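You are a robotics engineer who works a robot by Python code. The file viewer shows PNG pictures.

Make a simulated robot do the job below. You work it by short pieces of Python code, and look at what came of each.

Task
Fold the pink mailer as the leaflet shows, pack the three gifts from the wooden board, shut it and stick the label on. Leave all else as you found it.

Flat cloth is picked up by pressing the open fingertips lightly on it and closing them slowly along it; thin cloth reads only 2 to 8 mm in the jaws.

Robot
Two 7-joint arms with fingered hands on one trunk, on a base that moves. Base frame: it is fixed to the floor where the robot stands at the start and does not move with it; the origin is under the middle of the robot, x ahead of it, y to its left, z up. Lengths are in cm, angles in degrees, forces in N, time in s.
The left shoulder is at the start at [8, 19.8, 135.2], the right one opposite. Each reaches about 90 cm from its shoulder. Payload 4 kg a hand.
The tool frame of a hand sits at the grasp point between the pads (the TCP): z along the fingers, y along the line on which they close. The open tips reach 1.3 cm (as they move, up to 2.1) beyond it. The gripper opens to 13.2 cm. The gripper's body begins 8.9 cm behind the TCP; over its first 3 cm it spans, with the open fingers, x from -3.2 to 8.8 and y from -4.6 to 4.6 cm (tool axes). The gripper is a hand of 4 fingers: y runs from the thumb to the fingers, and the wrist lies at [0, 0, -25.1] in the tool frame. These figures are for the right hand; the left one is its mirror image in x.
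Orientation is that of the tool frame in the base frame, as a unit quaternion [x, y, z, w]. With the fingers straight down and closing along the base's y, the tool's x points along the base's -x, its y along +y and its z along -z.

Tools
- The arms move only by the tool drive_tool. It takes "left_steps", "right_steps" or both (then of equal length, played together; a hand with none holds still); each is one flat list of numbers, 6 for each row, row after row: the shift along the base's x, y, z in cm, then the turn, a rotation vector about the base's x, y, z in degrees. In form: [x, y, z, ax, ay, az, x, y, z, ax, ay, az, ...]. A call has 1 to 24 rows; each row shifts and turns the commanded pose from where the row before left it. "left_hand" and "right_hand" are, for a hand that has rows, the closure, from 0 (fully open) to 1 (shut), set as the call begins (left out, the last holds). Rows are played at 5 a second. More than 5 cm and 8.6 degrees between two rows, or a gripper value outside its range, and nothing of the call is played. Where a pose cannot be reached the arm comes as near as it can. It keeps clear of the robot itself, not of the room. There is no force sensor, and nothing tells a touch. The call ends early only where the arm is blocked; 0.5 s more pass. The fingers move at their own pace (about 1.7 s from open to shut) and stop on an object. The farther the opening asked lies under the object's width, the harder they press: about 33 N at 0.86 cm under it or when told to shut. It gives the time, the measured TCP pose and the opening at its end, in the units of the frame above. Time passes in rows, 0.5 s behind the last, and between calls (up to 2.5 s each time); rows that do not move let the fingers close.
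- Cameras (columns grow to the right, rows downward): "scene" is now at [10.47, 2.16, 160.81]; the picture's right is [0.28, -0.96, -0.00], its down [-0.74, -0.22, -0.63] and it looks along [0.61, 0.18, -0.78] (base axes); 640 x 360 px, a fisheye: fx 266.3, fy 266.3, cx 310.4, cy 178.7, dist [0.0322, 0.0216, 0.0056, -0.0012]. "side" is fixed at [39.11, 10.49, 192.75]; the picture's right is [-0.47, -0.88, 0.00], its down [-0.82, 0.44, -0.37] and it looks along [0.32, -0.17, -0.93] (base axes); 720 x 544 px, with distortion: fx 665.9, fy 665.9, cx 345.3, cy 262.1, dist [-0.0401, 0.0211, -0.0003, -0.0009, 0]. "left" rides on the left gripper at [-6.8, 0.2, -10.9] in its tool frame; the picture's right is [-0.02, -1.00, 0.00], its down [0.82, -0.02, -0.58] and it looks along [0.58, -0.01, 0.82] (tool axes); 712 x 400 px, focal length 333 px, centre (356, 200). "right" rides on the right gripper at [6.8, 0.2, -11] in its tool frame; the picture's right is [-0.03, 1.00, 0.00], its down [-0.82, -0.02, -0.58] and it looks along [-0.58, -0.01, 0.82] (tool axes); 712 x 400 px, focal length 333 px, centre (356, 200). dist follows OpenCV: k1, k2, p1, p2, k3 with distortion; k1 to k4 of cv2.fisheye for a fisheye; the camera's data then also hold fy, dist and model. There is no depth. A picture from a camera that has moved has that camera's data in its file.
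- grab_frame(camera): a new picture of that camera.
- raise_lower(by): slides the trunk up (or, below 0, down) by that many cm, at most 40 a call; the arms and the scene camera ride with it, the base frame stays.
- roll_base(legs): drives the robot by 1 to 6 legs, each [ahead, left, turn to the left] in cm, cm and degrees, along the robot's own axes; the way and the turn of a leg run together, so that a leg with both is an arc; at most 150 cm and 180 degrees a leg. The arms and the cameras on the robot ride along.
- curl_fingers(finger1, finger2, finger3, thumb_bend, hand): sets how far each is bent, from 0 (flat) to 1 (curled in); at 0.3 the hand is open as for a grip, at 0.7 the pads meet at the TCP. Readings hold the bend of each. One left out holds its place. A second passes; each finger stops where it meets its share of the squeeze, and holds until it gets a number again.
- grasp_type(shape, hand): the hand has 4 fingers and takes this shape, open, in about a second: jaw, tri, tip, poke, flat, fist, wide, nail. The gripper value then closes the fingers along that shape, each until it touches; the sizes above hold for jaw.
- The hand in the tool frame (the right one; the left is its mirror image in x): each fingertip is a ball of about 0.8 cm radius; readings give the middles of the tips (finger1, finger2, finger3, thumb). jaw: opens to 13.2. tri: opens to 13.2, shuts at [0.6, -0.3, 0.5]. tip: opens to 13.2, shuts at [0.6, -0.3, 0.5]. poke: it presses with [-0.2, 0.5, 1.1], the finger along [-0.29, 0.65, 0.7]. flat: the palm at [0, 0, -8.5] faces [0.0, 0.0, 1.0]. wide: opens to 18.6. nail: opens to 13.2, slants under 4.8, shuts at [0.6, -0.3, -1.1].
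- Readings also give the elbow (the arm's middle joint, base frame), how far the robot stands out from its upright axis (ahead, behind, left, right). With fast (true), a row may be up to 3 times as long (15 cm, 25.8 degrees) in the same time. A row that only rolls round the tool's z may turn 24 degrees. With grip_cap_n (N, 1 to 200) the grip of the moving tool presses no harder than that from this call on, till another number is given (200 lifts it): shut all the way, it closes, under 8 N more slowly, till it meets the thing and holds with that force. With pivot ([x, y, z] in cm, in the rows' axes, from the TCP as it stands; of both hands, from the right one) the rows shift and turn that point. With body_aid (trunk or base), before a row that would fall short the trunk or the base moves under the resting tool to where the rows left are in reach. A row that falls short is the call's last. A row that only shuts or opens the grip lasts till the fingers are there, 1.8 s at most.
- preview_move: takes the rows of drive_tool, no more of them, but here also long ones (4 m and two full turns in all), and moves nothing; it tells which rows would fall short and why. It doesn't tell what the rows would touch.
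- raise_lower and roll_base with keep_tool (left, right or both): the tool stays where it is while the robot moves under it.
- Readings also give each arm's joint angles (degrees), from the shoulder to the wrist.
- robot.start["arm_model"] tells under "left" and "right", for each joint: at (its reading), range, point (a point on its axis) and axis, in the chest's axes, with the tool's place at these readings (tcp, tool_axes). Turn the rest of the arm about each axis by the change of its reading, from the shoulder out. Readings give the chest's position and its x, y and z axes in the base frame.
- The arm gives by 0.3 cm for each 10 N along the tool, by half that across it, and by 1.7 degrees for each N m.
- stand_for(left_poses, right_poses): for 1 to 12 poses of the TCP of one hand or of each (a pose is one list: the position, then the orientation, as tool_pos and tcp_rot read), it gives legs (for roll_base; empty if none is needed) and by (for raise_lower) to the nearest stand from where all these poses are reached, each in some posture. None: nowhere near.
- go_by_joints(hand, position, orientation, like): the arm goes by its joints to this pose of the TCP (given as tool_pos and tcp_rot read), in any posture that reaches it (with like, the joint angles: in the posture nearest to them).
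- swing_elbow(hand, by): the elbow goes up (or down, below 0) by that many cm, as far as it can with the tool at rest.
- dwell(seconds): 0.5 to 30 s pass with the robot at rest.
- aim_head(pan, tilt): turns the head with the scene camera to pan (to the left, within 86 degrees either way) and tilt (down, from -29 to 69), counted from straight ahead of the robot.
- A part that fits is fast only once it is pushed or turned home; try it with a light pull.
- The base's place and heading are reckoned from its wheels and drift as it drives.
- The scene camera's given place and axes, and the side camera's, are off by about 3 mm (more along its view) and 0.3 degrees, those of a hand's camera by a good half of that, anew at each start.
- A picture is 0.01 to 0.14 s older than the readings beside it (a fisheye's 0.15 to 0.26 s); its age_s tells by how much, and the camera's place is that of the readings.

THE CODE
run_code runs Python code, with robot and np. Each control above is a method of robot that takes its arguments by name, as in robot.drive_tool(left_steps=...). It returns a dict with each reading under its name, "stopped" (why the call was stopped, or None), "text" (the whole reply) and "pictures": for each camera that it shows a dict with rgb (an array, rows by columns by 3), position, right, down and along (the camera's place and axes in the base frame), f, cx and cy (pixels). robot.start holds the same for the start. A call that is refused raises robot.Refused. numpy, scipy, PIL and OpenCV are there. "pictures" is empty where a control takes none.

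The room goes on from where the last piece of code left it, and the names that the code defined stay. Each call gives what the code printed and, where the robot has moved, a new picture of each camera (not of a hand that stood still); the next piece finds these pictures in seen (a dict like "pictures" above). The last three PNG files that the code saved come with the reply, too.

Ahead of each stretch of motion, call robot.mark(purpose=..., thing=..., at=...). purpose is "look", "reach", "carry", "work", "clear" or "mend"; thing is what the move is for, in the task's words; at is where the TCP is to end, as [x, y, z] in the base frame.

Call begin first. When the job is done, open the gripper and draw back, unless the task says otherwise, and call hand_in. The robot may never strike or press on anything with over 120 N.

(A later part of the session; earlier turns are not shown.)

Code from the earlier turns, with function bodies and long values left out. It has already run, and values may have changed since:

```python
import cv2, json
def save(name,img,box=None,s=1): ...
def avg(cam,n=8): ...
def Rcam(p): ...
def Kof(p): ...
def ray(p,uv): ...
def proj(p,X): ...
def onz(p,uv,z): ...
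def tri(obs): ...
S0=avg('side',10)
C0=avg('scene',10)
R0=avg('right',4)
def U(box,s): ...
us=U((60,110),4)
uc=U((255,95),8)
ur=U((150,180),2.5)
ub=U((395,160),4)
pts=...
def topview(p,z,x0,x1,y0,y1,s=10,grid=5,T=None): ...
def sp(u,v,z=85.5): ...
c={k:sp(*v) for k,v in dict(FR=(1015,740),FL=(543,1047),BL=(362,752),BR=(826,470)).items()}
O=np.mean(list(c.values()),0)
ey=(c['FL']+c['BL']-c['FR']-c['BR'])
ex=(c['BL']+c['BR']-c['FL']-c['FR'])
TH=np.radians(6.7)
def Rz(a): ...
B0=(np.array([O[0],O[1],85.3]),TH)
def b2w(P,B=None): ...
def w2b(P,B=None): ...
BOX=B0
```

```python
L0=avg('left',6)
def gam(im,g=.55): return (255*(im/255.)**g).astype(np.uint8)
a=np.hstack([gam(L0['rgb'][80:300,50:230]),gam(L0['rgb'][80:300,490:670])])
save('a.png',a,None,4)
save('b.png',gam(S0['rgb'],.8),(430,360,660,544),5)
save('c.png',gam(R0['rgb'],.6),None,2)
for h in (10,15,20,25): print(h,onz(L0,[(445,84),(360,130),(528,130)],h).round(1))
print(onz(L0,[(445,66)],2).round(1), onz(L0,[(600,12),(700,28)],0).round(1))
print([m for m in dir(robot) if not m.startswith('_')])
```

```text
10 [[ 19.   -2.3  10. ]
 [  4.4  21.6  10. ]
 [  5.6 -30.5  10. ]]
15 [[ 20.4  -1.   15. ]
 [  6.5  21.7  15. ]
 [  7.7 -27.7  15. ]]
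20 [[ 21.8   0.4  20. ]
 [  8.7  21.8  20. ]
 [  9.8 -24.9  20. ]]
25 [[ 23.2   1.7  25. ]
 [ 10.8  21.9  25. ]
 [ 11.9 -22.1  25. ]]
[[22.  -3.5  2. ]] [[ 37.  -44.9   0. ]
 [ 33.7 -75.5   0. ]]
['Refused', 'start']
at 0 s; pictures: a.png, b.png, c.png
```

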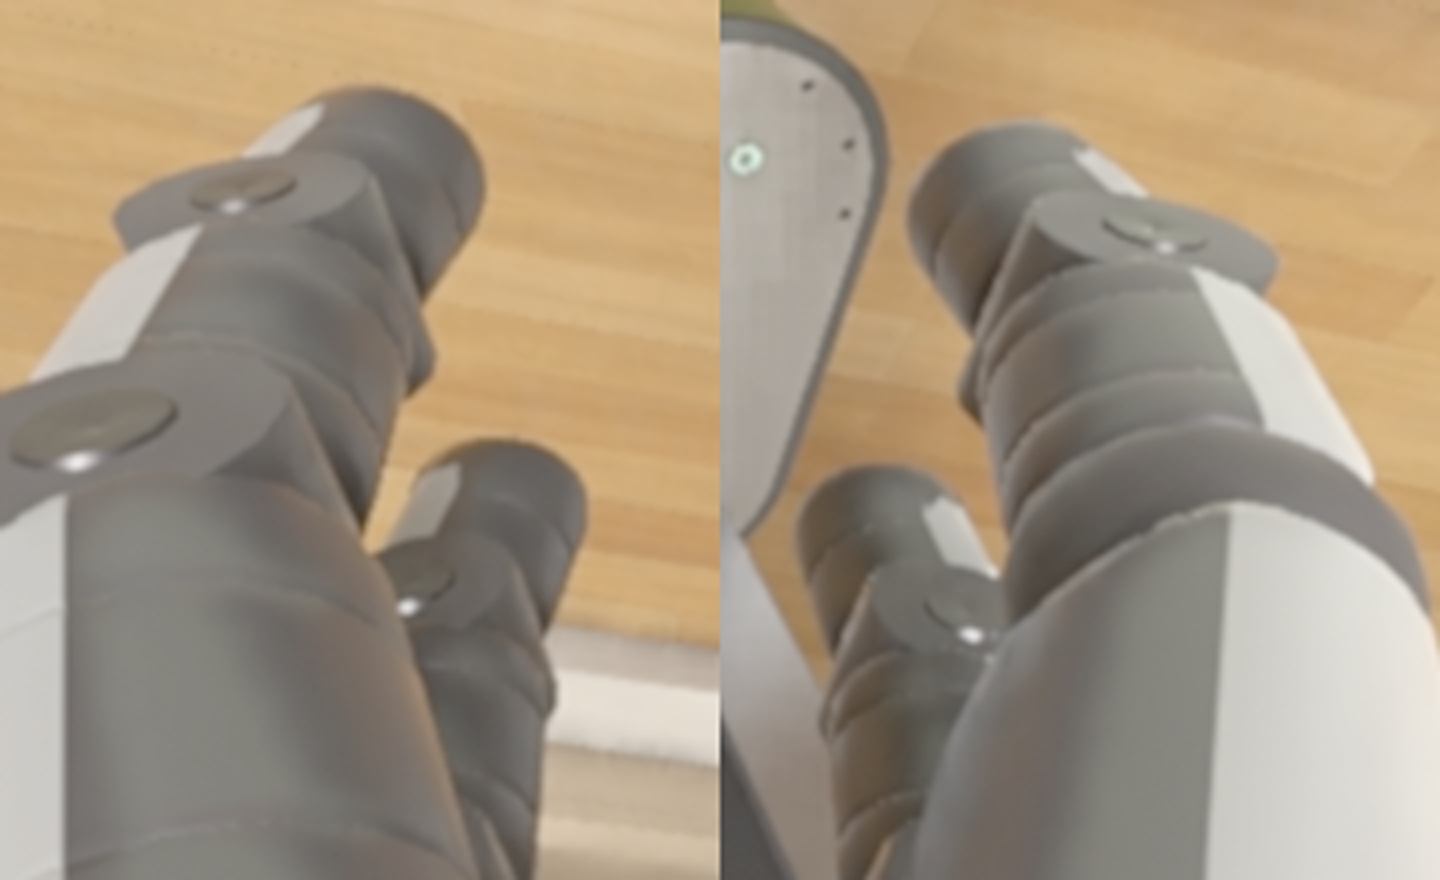

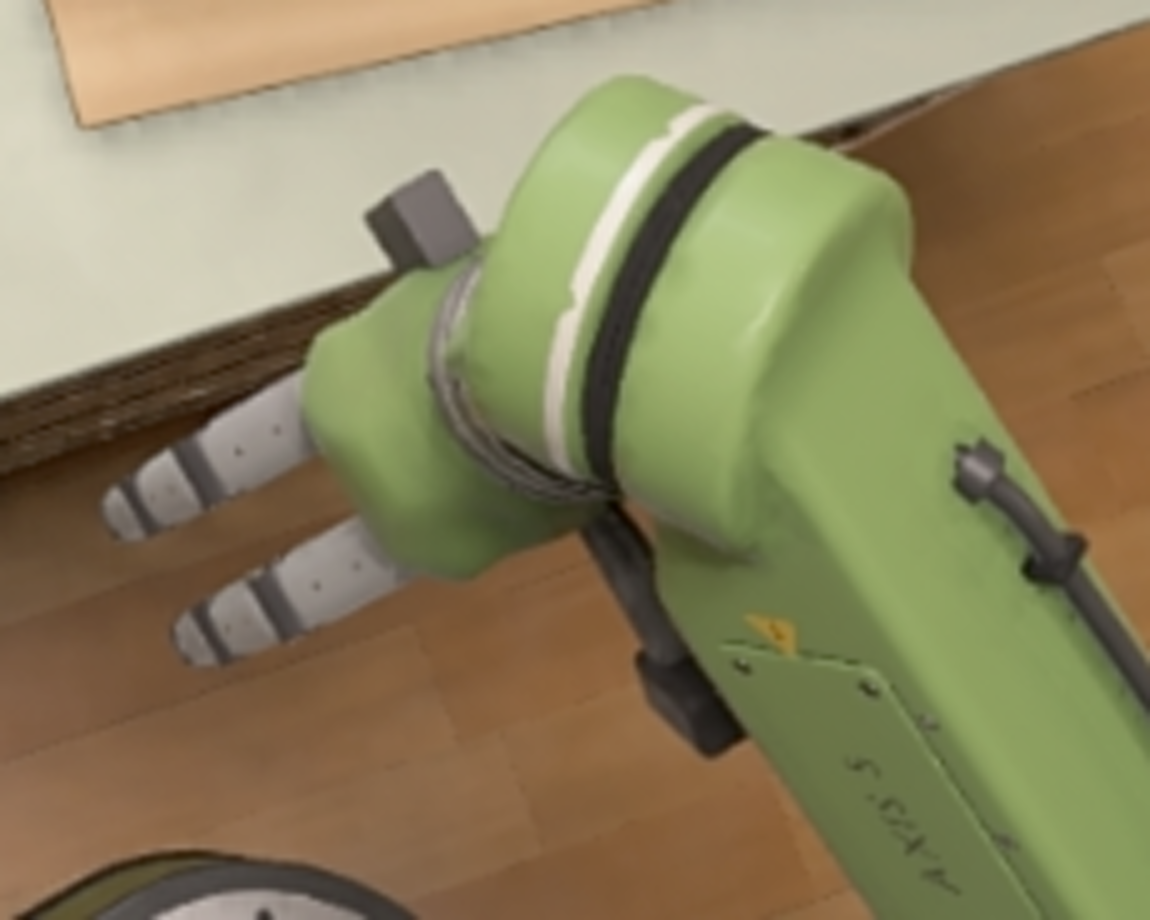

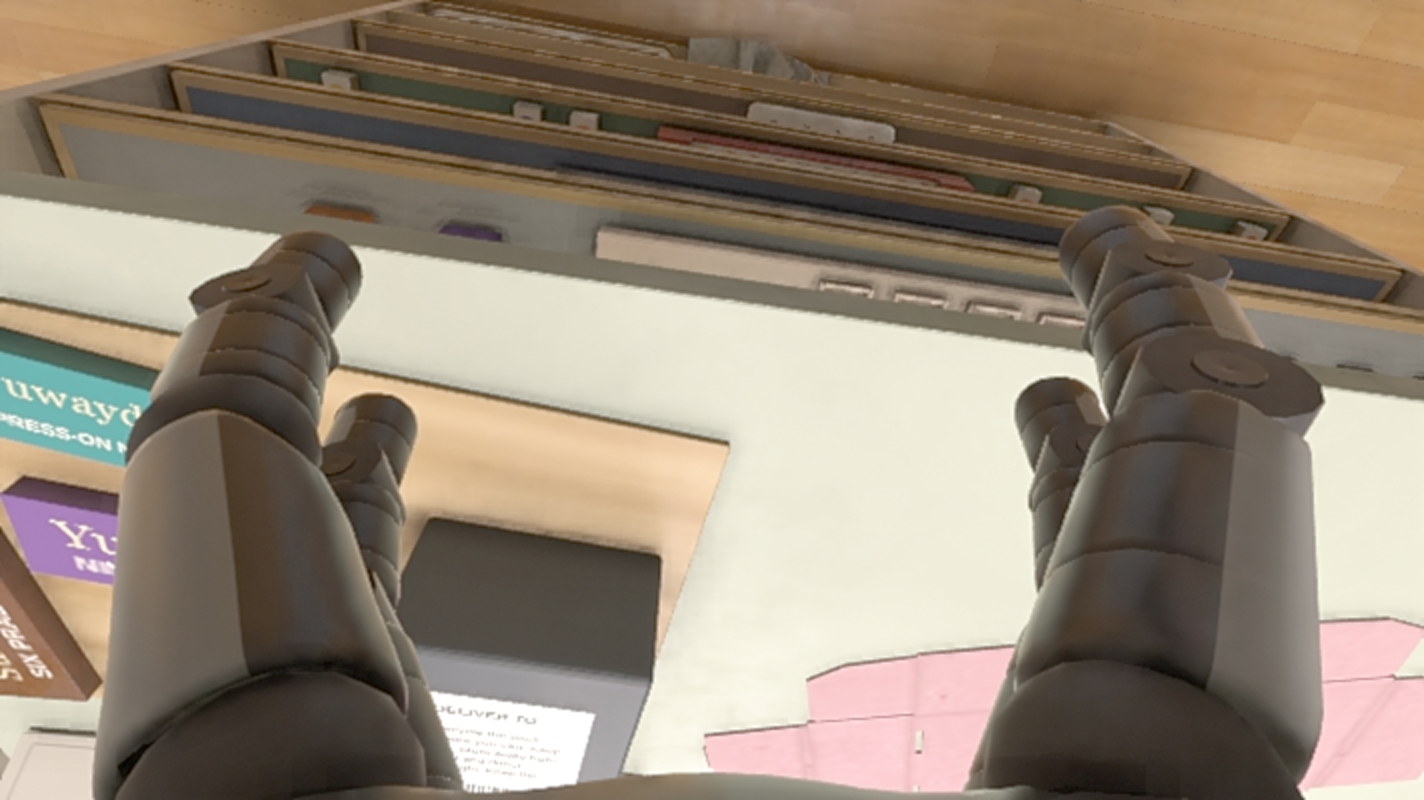

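```python
from scipy.spatial.transform import Rotation as Rot, Slerp
from scipy.optimize import least_squares
AM=robot.start['arm_model']
def rv(v): return Rot.from_rotvec(np.radians(np.array(v,float))).as_matrix()
def rod(a,t):
    K=np.array([[0,-a[2],a[1]],[a[2],0,-a[0]],[-a[1],a[0],0]]); return np.eye(3)+np.sin(t)*K+(1-np.cos(t))*K@K
for h in AM:
    m=AM[h]; m['A']=np.array(m['axis']); m['A']/=np.linalg.norm(m['A'],axis=1,keepdims=True); m['P']=np.array(m['point']); m['lo'],m['hi']=np.array(m['range']).T
def fk(h,q,full=False):
    m=AM[h]; R=np.eye(3); t=np.zeros(3); ps=[];ax=[]
    for i in range(7):
        ps.append(R@m['P'][i]+t); ax.append(R@m['A'][i])
        Ri=rod(m['A'][i],np.radians(q[i]-m['at'][i])); t=t+R@(m['P'][i]-Ri@m['P'][i]); R=R@Ri
    p=R@np.array(m['tcp'])+t; Rt=R@np.array(m['tool_axes']).T
    return (p,Rt,np.array(ps),np.array(ax)) if full else (p,Rt)
def ik(h,p,R,q0,chest,it=60):
    m=AM[h]; c,a=chest; Rc=Rz(a); p=Rc.T@(np.array(p)-c); R=Rc.T@R; q=np.array(q0,float)
    for k in range(it):
        pp,RR,ps,ax=fk(h,q,True)
        e=np.r_[p-pp,20*Rot.from_matrix(R@RR.T).as_rotvec()]
        if np.linalg.norm(e)<.02: break
        J=np.vstack([np.cross(ax,pp-ps).T,20*ax.T]); n=np.linalg.norm(e); e2=e*min(1,8/n)
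        free=np.ones(7,bool)
        for _ in range(3):
            Jf=J*free; dq=np.degrees(Jf.T@np.linalg.solve(Jf@Jf.T+1.0*np.eye(6),e2))
            bad=((q+dq<m['lo']+1)|(q+dq>m['hi']-1))&free
            if not bad.any(): break
            q=np.where(bad,np.clip(q+dq,m['lo']+1,m['hi']-1),q); free&=~bad; dq=dq*0
        q=np.clip(q+dq,m['lo']+1,m['hi']-1)
    return q,np.linalg.norm(e)
rng=np.random.default_rng(0)
def ikall(h,p,R,chest,n=12):
    m=AM[h]; out=[]
    for i in range(n):
        q,e=ik(h,p,R,rng.uniform(m['lo'],m['hi'])*np.array([.3,.6,1,1,1,1,1]),chest,80)
        if e<.1: out.append(q)
    return out
def ori(z,y):
    z=np.array(z,float);z/=np.linalg.norm(z);y=np.array(y,float);y=y-z*(y@z);y/=np.linalg.norm(y);return np.c_[np.cross(y,z),y,z]
# reach of a vertical hand versus distance ahead of robot & chest height
for cz in (143,135,125,115):
    row=[]
    for d in (20,25,30,40,50,55,60,65,70):
        s=ikall('right',[d,0,86.5],ori([0,0,-1],[0,1,0]),(np.array([0,0,cz]),0),8)
        row.append((d,len(s)))
    print(cz,row)
for q in ikall('right',[43,0,86.5],ori([0,0,-1],[0,1,0]),(np.array([0,0,135]),0),10): print(q.round(0), (fk('right',q,True)[2][[2,3]]+[0,0,135]).round(0).tolist())
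```

```text
143 [(20, 1), (25, 4), (30, 4), (40, 2), (50, 6), (55, 6), (60, 7), (65, 0), (70, 0)]
135 [(20, 2), (25, 3), (30, 4), (40, 1), (50, 6), (55, 5), (60, 3), (65, 4), (70, 0)]
125 [(20, 1), (25, 1), (30, 4), (40, 5), (50, 5), (55, 3), (60, 6), (65, 5), (70, 0)]
115 [(20, 0), (25, 0), (30, 0), (40, 0), (50, 2), (55, 6), (60, 4), (65, 4), (70, 0)]
[ -29.   10.    5.   98.   60. -148.   -0.] [[10.0, -18.0, 118.0], [17.0, -14.0, 103.0]]
[ -29.  -16.   60.   57.   45. -126.  -16.] [[4.0, -22.0, 119.0], [16.0, -15.0, 109.0]]
[ -29.   -6.   37.   76.   52. -137.   -9.] [[6.0, -21.0, 118.0], [17.0, -15.0, 106.0]]
at 0 s; pictures: none, as the robot has not moved
```

```python
TA=np.radians(-10.5); TO=np.array([47.,10.,0])
def t2w(P): return np.array(P,float)@Rz(TA).T+TO
def w2t(P): return (np.array(P,float)-TO)@Rz(TA)
ST=dict(robot.start)
def upd(r):
    for k,v in r.items():
        if k not in('pictures',): ST[k]=v
    if r.get('stopped'): print('STOPPED:',r['stopped'])
    return r
goal=t2w([-31.5,0,0]); x,y,a=ST['robot x, y, heading']
d=Rz(-np.radians(a))@(goal-[x,y,0]); turn=-10.5-a; leg=Rz(-np.radians(turn/2))@d
print(goal,leg,turn)
robot.mark(purpose='reach',thing='pink mailer',at=[49.5,-3.5,99.4])
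r=upd(robot.roll_base(legs=[[float(leg[0]),float(leg[1]),float(turn)]])); print(r['text'])
```

```text
[16.02747041 15.74041905  0.        ] [14.23798175 16.86023408  0.        ] -10.6
clock: 3.1
left_tool_pos: [58.34, 31.85, 95.72]
left_tcp_rot: [0.089, 0.996, 0.0, -0.002]
left_width: 13.2
left_shape: jaw
left_bend: [0.3, 0.3, 0.3, 0.3]
left_fingertips: [[-1.7, 7.42, 0.54], [1.77, 7.42, 0.52], [1.79, -7.4, 0.5], [-1.84, -7.34, 0.56]]
left_joint angles: [6.8, -44.0, 84.8, 72.0, 60.3, -148.3, 143.5]
left_elbow: [28.67, 33.43, 112.67]
right_tool_pos: [48.79, -4.41, 99.38]
right_tcp_rot: [0.088, 0.996, -0.001, -0.001]
right_width: 13.19
right_shape: jaw
right_bend: [0.3, 0.3, 0.3, 0.3]
right_fingertips: [[1.77, 7.46, 0.52], [-1.86, 7.4, 0.46], [-1.82, -7.37, 0.47], [1.75, -7.41, 0.48]]
right_joint angles: [-12.0, -50.6, 89.2, 79.5, 105.5, 164.3, 27.5]
right_elbow: [19.63, -5.36, 113.44]
trunk travel left (down, up): [-75.9, 8.1]
robot x, y, heading: [15.53, 15.46, -10.1]
stands out: [49.0, 27.5, 32.0, 28.6]
chest position: [15.67, 15.54, 134.86]
chest axes: [[0.9844, -0.176, -0.0022], [0.176, 0.9844, -0.0015], [0.0024, 0.0011, 1.0]]
head pan, tilt: [16.3, 50.8]
at 3 s; pictures: scene, right, left, side
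```

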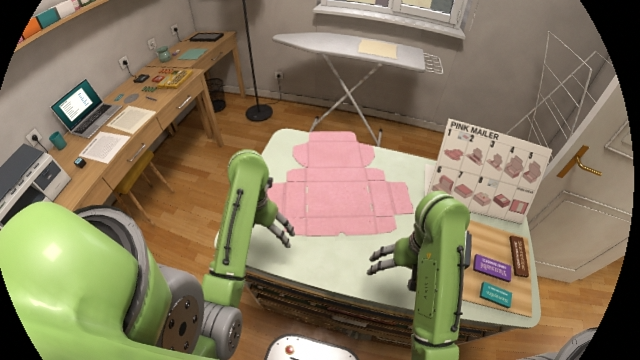

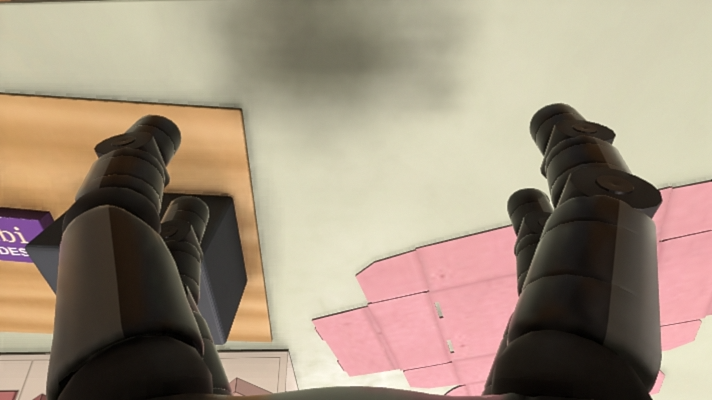

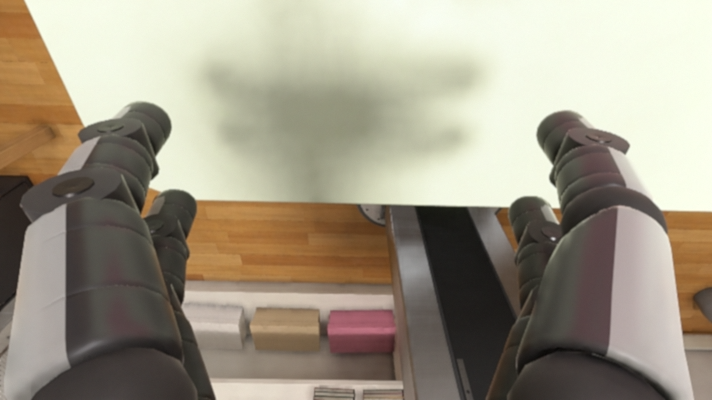

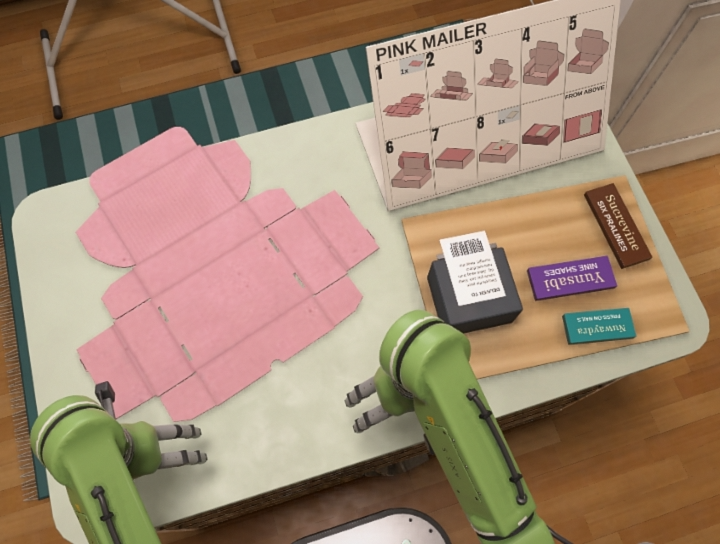

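```python
from scipy.interpolate import PchipInterpolator
def meas(h): return np.array(ST[h+'_tool_pos'],float),Rot.from_quat(ST[h+'_tcp_rot']).as_matrix()
CMD={h:meas(h) for h in('left','right')}
def ang(A,B): return np.degrees(Rot.from_matrix(B@A.T).magnitude())
def dense(start,wps,smooth=True,k=40):
    Ps=[np.array(start[0],float)]+[np.array(w[0],float) for w in wps]; Rs=[start[1]]
    for w in wps: Rs.append(Rs[-1] if w[1] is None else w[1])
    d=[max(np.linalg.norm(Ps[i+1]-Ps[i]),ang(Rs[i],Rs[i+1])*.25,1e-3) for i in range(len(wps))]
    t=np.r_[0,np.cumsum(d)]; tt=np.unique(np.concatenate([np.linspace(t[i],t[i+1],k) for i in range(len(wps))]))
    tt=np.clip(tt,0,t[-1])
    P=PchipInterpolator(t,np.array(Ps))(tt) if smooth and len(wps)>1 else np.array([np.interp(tt,t,np.array(Ps)[:,j]) for j in range(3)]).T
    return P,Slerp(t,Rot.from_matrix(np.array(Rs)))(tt)
def cost(D,step,astep):
    P,R=D; return np.r_[0,np.cumsum(np.maximum(np.maximum(np.linalg.norm(np.diff(P,axis=0),axis=1)/step,np.degrees((R[1:]*R[:-1].inv()).magnitude())/astep),1e-7))]
def sample(D,step,astep,n,ease=True):
    c=cost(D,step,astep); w=np.ones(n)
    if ease and n>=4: w[0]=w[-1]=.5
    s=np.clip(np.cumsum(w)/w.sum()*c[-1],0,c[-1]); P,R=D
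    return list(zip(np.array([np.interp(s,c,P[:,j]) for j in range(3)]).T,Slerp(c,R)(s).as_matrix()))
def plan(left=None,right=None,step=4.,astep=8.,smooth=True,ease=True,start=None):
    W={h:w for h,w in(('left',left),('right',right)) if w is not None}
    D={h:dense((start or CMD)[h],w,smooth) for h,w in W.items()}
    n=int(np.ceil(max(cost(d,step,astep)[-1] for d in D.values())-1e-6)); n=max(n,1)
    if ease and n>=3: n+=1
    return {h:sample(d,step,astep,n,ease) for h,d in D.items()}
def cat(*pl): return {h:sum([p[h] for p in pl],[]) for h in pl[0]}
def ends(pl): return {**CMD,**{h:v[-1] for h,v in pl.items()}}
def rows(st,poses):
    o=[];p,R=st
    for p2,R2 in poses:
        o+=list(p2-p)+list(np.degrees(Rot.from_matrix(R2@R.T).as_rotvec())); p,R=p2,R2
    return [round(float(v),4) for v in o]
def chest(): return np.array(ST['chest position']),np.radians(ST['robot x, y, heading'][2])
def simq(pl,verbose=True):
    for h,ps in pl.items():
        q=np.array(ST[h+'_joint angles'],float); worst=0; Q=[]
        for p,R in ps:
            q,e=ik(h,p,R,q,chest()); worst=max(worst,e); Q.append(q)
        Q=np.array(Q)
        if verbose: print(h,'n',len(ps),'ikerr %.2f'%worst,'end',Q[-1].round(0),'min',Q.min(0).round(0),'max',Q.max(0).round(0))
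def prev(pl):
    n=len(next(iter(pl.values()))); idx=np.unique(np.linspace(0,n-1,min(n,24)).round().astype(int))
    r=robot.preview_move(**{h+'_steps':rows(CMD[h],[ps[i] for i in idx]) for h,ps in pl.items()}); print(r['text'][:900]); return r
def status(hs=('left','right')):
    for h in hs:
        p,R=meas(h); e=Rot.from_matrix(R@CMD[h][1].T).as_rotvec()
        print(h,'box',w2b(p).round(2),'err',((p-CMD[h][0])@Rz(BOX[1])).round(2),np.degrees(e@Rz(BOX[1])).round(1),'w',ST[h+'_width'],'q',np.round(ST[h+'_joint angles']).astype(int).tolist(),'elb',np.round(ST[h+'_elbow']).tolist())
def tips(h):
    p,R=meas(h); return p+np.array(ST[h+'_fingertips'])@R.T
LOG=[]
def play(pl,quiet=False,**kw):
    n=len(next(iter(pl.values()))); k=int(np.ceil(n/24)); b=np.linspace(0,n,k+1).round().astype(int)
    for i in range(k):
        a={h+'_steps':rows(CMD[h],ps[b[i]:b[i+1]]) for h,ps in pl.items()}
        r=upd(robot.drive_tool(**a,**kw)); LOG.append(r['text'])
        for h,ps in pl.items(): CMD[h]=ps[b[i+1]-1]
        if r['stopped']:
            print(r['text'][:600]); break
    if not quiet: status(pl.keys())
    return r
def bo(z,y): return Rz(BOX[1])@ori(z,y)
def bp(*p): return b2w(p)
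robot.mark(purpose='reach',thing='pink mailer',at=bp(-2,-4.5,7).tolist())
r=upd(robot.grasp_type(shape='nail',hand='left')); print(r['text'])
RL=Rz(TA)@ori([.3,-.2,-1],[1,0,0])
pl=plan(left=[(t2w([-1,21,94.5]),RL)],right=[(bp(-2,-4.5,7),bo([0,0,-1],[0,1,0]))])
simq(pl); prev(pl)
```

```text
clock: 4.0
left_tool_pos: [58.16, 31.64, 95.86]
left_tcp_rot: [0.089, 0.996, 0.0, -0.002]
left_width: 13.2
left_shape: nail
left_bend: [0.3, 0.3, 0.3, 0.3]
left_fingertips: [[-1.7, 7.42, 0.54], [1.77, 7.42, 0.52], [1.79, -7.4, 0.5], [-1.84, -7.34, 0.56]]
left_joint angles: [6.8, -44.1, 84.8, 72.0, 60.3, -148.2, 143.5]
left_elbow: [28.67, 33.43, 112.67]
right_tool_pos: [48.68, -4.52, 99.44]
right_tcp_rot: [0.088, 0.996, 0.0, 0.0]
right_width: 13.19
right_shape: jaw
right_bend: [0.3, 0.3, 0.3, 0.3]
right_fingertips: [[1.77, 7.46, 0.52], [-1.86, 7.4, 0.46], [-1.82, -7.37, 0.47], [1.75, -7.41, 0.48]]
right_joint angles: [-12.0, -50.6, 89.2, 79.5, 105.5, 164.2, 27.5]
right_elbow: [19.63, -5.36, 113.44]
trunk travel left (down, up): [-75.9, 8.1]
robot x, y, heading: [15.51, 15.46, -10.1]
stands out: [48.9, 27.5, 31.8, 28.8]
chest position: [15.43, 15.49, 134.87]
chest axes: [[0.9844, -0.1761, -0.0009], [0.1761, 0.9844, -0.0001], [0.0009, -0.0001, 1.0]]
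head pan, tilt: [16.3, 50.8]
left n 13 ikerr 0.02 end [  21.  -49.   42.  125.   67. -135.   37.] min [   7.  -49.   42.   74.   58. -148.   37.] max [  21.  -44.   83.  125.   67. -134.  139.]
right n 13 ikerr 0.01 end [-21.  48.  13.  32. 142. 115.  56.] min [-21. -47.  13.  32. 107. 115.  29.] max [-13.  48.  88.  76. 142. 163.  56.]
every row is in reach
left fingertips at the last pose, as now bent (base frame): [[56.5, 27.8, 96.6], [57.1, 31.3, 95.9], [43.0, 33.1, 91.8], [42.4, 29.6, 92.5]]
right fingertips at the last pose, as now bent (base frame): [[75.6, 13.1, 91.9], [79.2, 13.5, 91.9], [80.9, -1.2, 91.9], [77.3, -1.6, 91.9]]
at 4 s; pictures: scene, side
```

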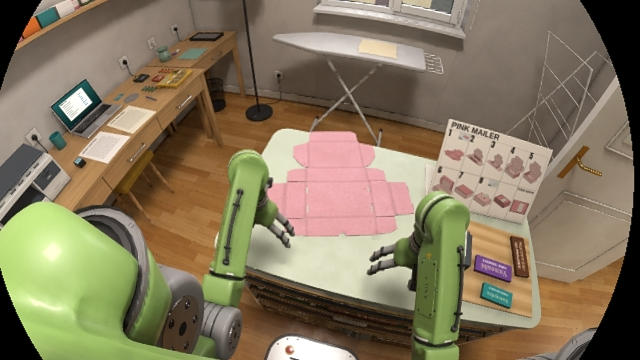

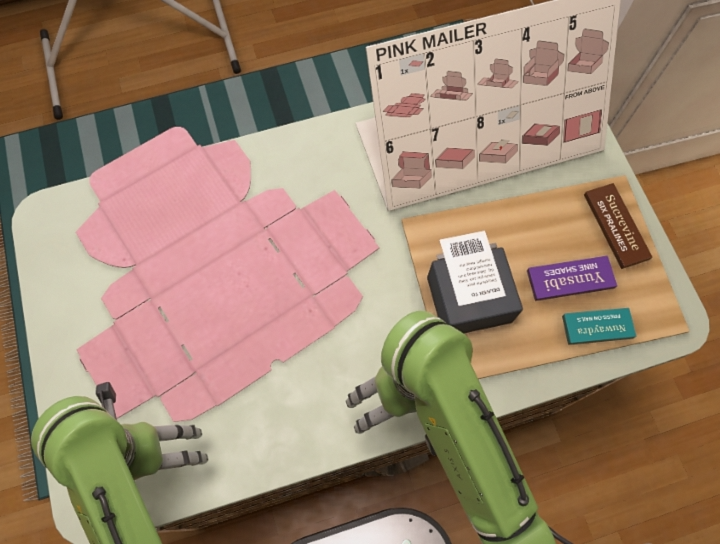

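```python
CMD={h:meas(h) for h in('left','right')}
R1=avg('right',4); C1=avg('scene',6); S1=avg('side',4)
pl=plan(left=[(t2w([-1,23,94.5]),RL)],right=[(bp(-2,-4.5,7),bo([0,0,-1],[0,1,0]))])
r=play(pl,left_hand=.72,right_hand=.3); print(r['text'])
R2=avg('right',4); L2=avg('left',4)
save('a.png',gam(L2['rgb'],.7),None,2)
save('b.png',R2['rgb'],None,2)
```

```text
STOPPED: stopped in row 6 (right hand): the arm was blocked; the commanded pose is now the measured one
clock: 5.9
left_tool_pos: [55.7, 31.84, 95.65]
left_tcp_rot: [0.324, 0.944, 0.005, 0.062]
left_width: 5.16
left_shape: nail
left_bend: [0.62, 0.62, 0.62, 0.4]
left_fingertips: [[-1.84, 2.8, -1.13], [1.76, 2.83, -1.14], [1.75, -2.83, -1.06], [-1.74, -3.69, -0.27]]
left_joint angles: [8.1, -47.1, 70.2, 95.4, 59.4, -145.1, 112.8]
left_elbow: [24.27, 33.46, 109.27]
right_tool_pos: [58.02, -1.1, 97.03]
right_tcp_rot: [0.043, 0.999, -0.005, -0.008]
right_width: 3.41
right_shape: jaw
right_bend: [0.7, 0.7, 0.7, 0.58]
right_fingertips: [[1.88, 1.15, -0.06], [-1.86, 1.14, 0.02], [-1.77, -1.06, -0.01], 
left box [-21.51  23.78  10.35] err [ 5.34 -1.59  1.15] [ 1.4 14.8 60. ] w 5.16 q [8, -47, 70, 95, 59, -145, 113] elb [24.0, 33.0, 109.0]
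right box [-23.04  -9.2   11.73] err [-21.04  -4.7    4.73] [ -0.5   1.  -11.6] w 3.41 q [-17, -24, 82, 55, 117, 151, 39] elb [29.0, -5.0, 113.0]
clock: 5.9
left_tool_pos: [55.7, 31.84, 95.65]
left_tcp_rot: [0.324, 0.944, 0.005, 0.062]
left_width: 5.16
left_shape: nail
left_bend: [0.62, 0.62, 0.62, 0.4]
left_fingertips: [[-1.84, 2.8, -1.13], [1.76, 2.83, -1.14], [1.75, -2.83, -1.06], [-1.74, -3.69, -0.27]]
left_joint angles: [8.1, -47.1, 70.2, 95.4, 59.4, -145.1, 112.8]
left_elbow: [24.27, 33.46, 109.27]
right_tool_pos: [58.02, -1.1, 97.03]
right_tcp_rot: [0.043, 0.999, -0.005, -0.008]
right_width: 3.41
right_shape: jaw
right_bend: [0.7, 0.7, 0.7, 0.58]
right_fingertips: [[1.88, 1.15, -0.06], [-1.86, 1.14, 0.02], [-1.77, -1.06, -0.01], [1.83, -2.18, 0.25]]
right_joint angles: [-16.8, -24.1, 82.3, 54.9, 116.8, 151.1, 38.6]
right_elbow: [29.0, -4.51, 113.26]
left joints allow a turn about the tool's z of: [300.0, -10.0]
right joints allow a turn about the tool's z of: [140.0, -220.0]
trunk travel left (down, up): [-75.7, 8.3]
robot x, y, heading: [15.51, 15.46, -10.1]
stands out: [51.4, 27.5, 31.3, 28.5]
chest position: [15.54, 15.37, 134.83]
chest axes: [[0.9844, -0.1761, -0.0011], [0.1761, 0.9844, -0.0002], [0.0011, 0.0, 1.0]]
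head pan, tilt: [16.3, 50.8]
stopped in row 6 (right hand): the arm was blocked; the commanded pose is now the measured one
at 7 s; pictures: scene, right, left, side, a.png, b.png
```

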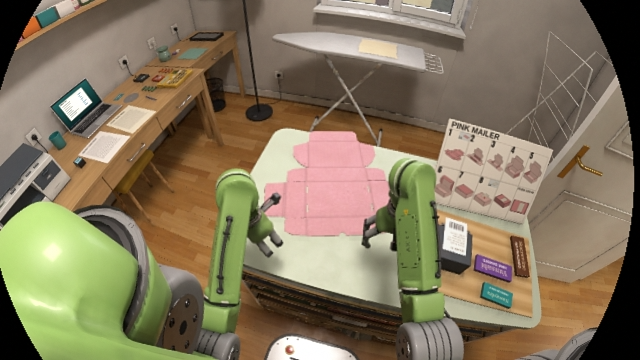

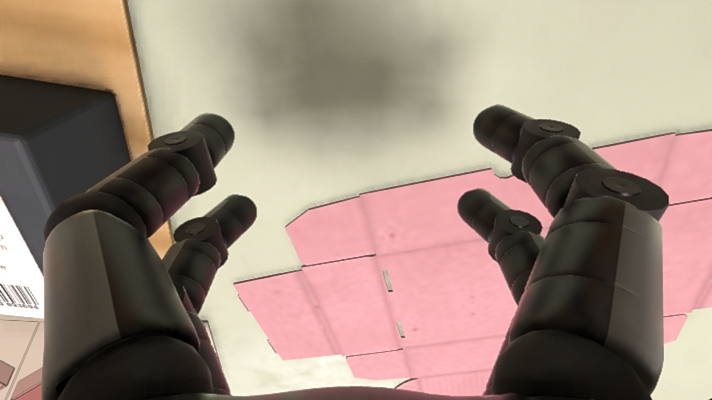

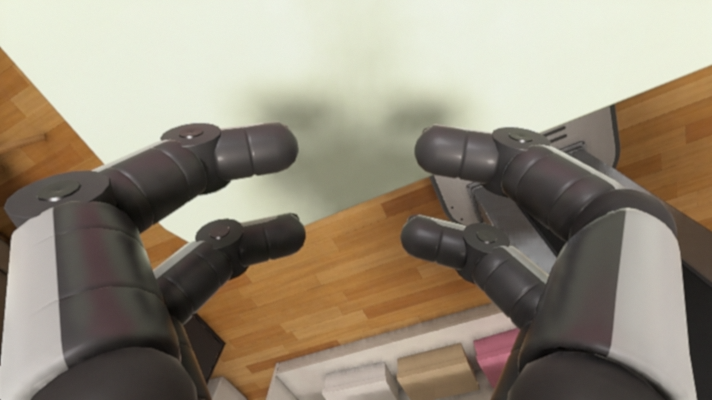

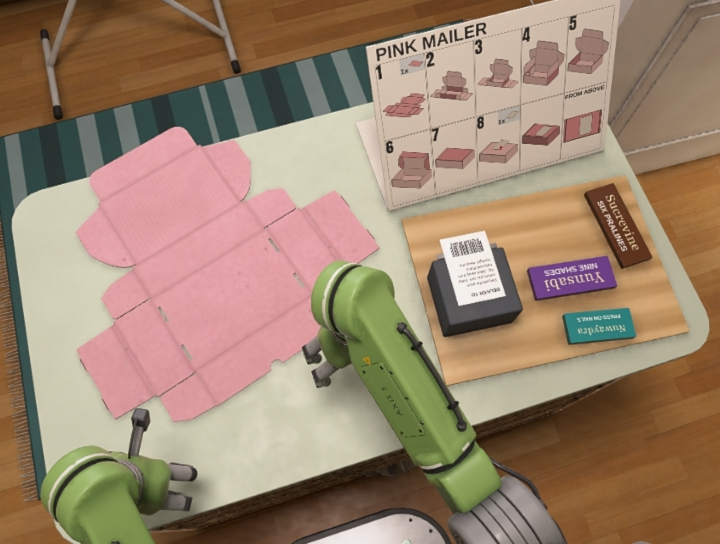

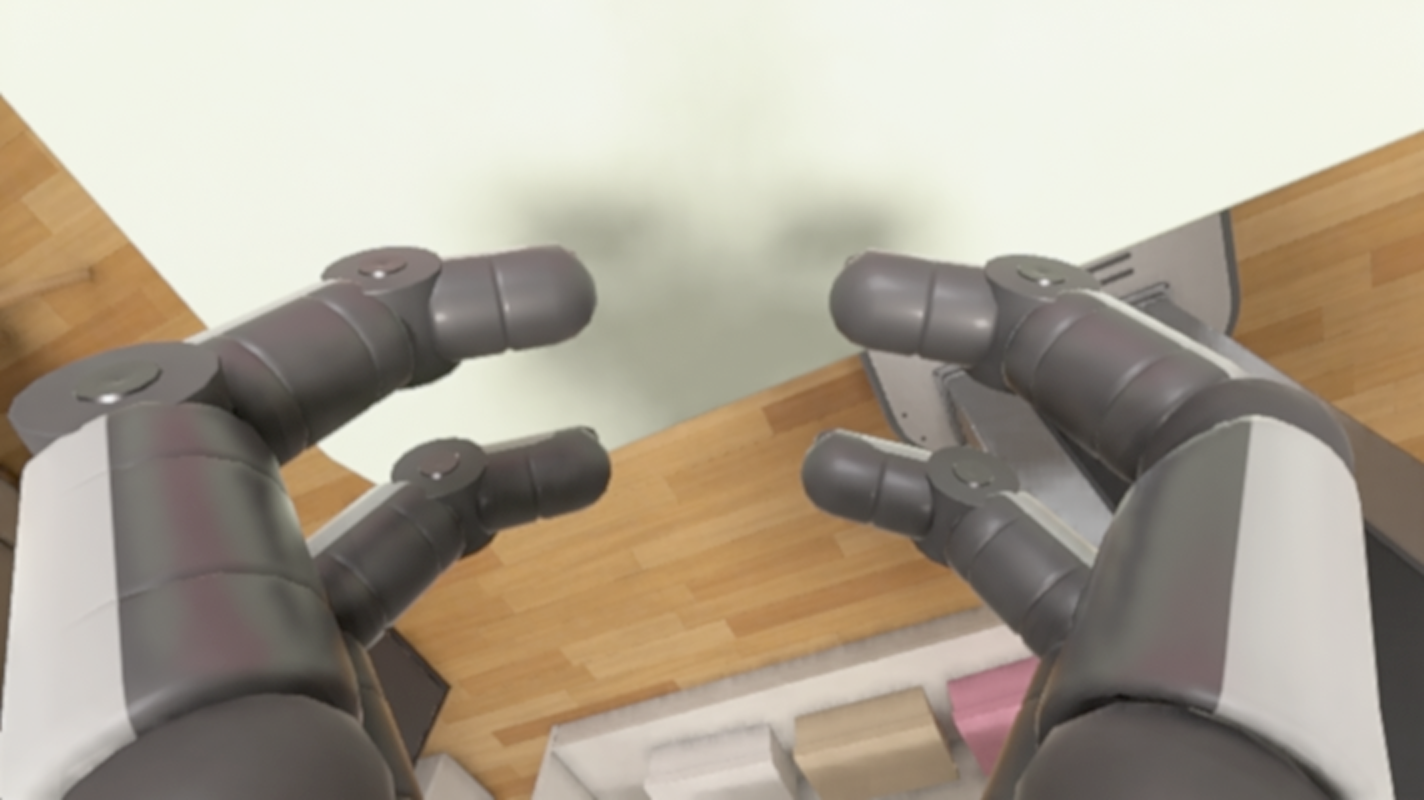

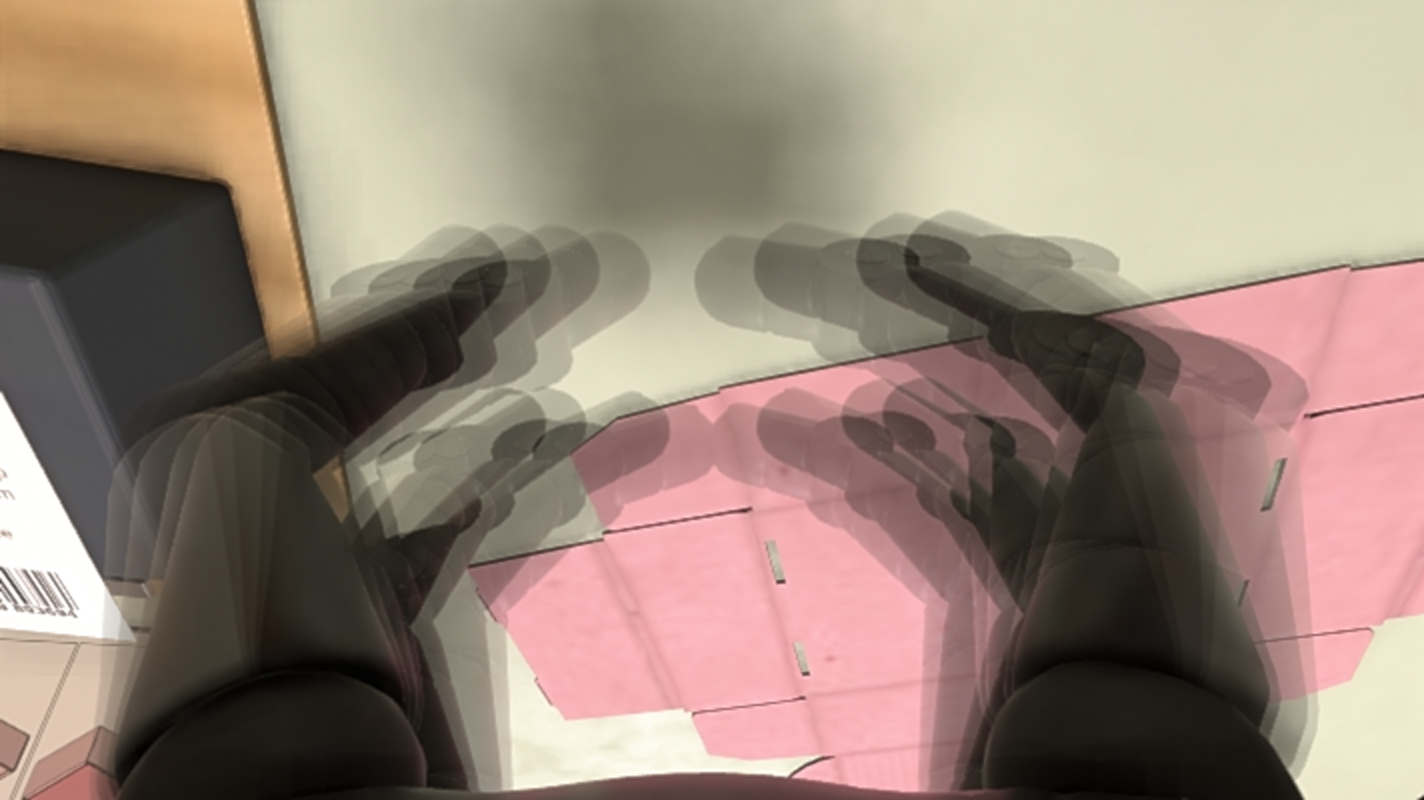

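```python
g=robot.grab_frame(camera='right'); print(g.keys()); print(g['text'])
print({k:v for k,v in seen['right'].items() if k!='rgb'})
print(robot.preview_move(right_steps=[0,0,0,0,0,0],left_steps=[0,0,0,0,0,0])['text'])
R2=avg('right',4); L2=avg('left',4); S2=avg('side',4)
save('a.png',gam(S2['rgb'],.8),(280,240,620,544),4)
save('b.png',R2['rgb'],None,2)
save('c.png',gam(L2['rgb'],.7),(160,100,560,280),3.5)
```

```text
dict_keys(['stopped', 'text', 'taken', 'pictures'])
taken
{'position': array([ 51.39,  -0.29, 108.01]), 'right': array([ 0.1109,  0.9938, -0.0111]), 'down': array([ 0.82  , -0.0852,  0.566 ]), 'along': array([ 0.5615, -0.0718, -0.8243]), 'f': 333.1, 'cx': 356.0, 'cy': 200.0, 'age_s': 0.052}
every row is in reach
left fingertips at the last pose, as now bent (base frame): [[58.7, 32.8, 97.0], [55.8, 35.0, 96.6], [52.7, 30.9, 96.4], [55.4, 28.6, 96.8]]
right fingertips at the last pose, as now bent (base frame): [[56.5, 4.2, 96.6], [60.1, 3.9, 96.6], [59.1, -6.6, 96.7], [55.5, -6.4, 96.7]]
at 7 s; pictures: scene, side, a.png, b.png, c.png
```

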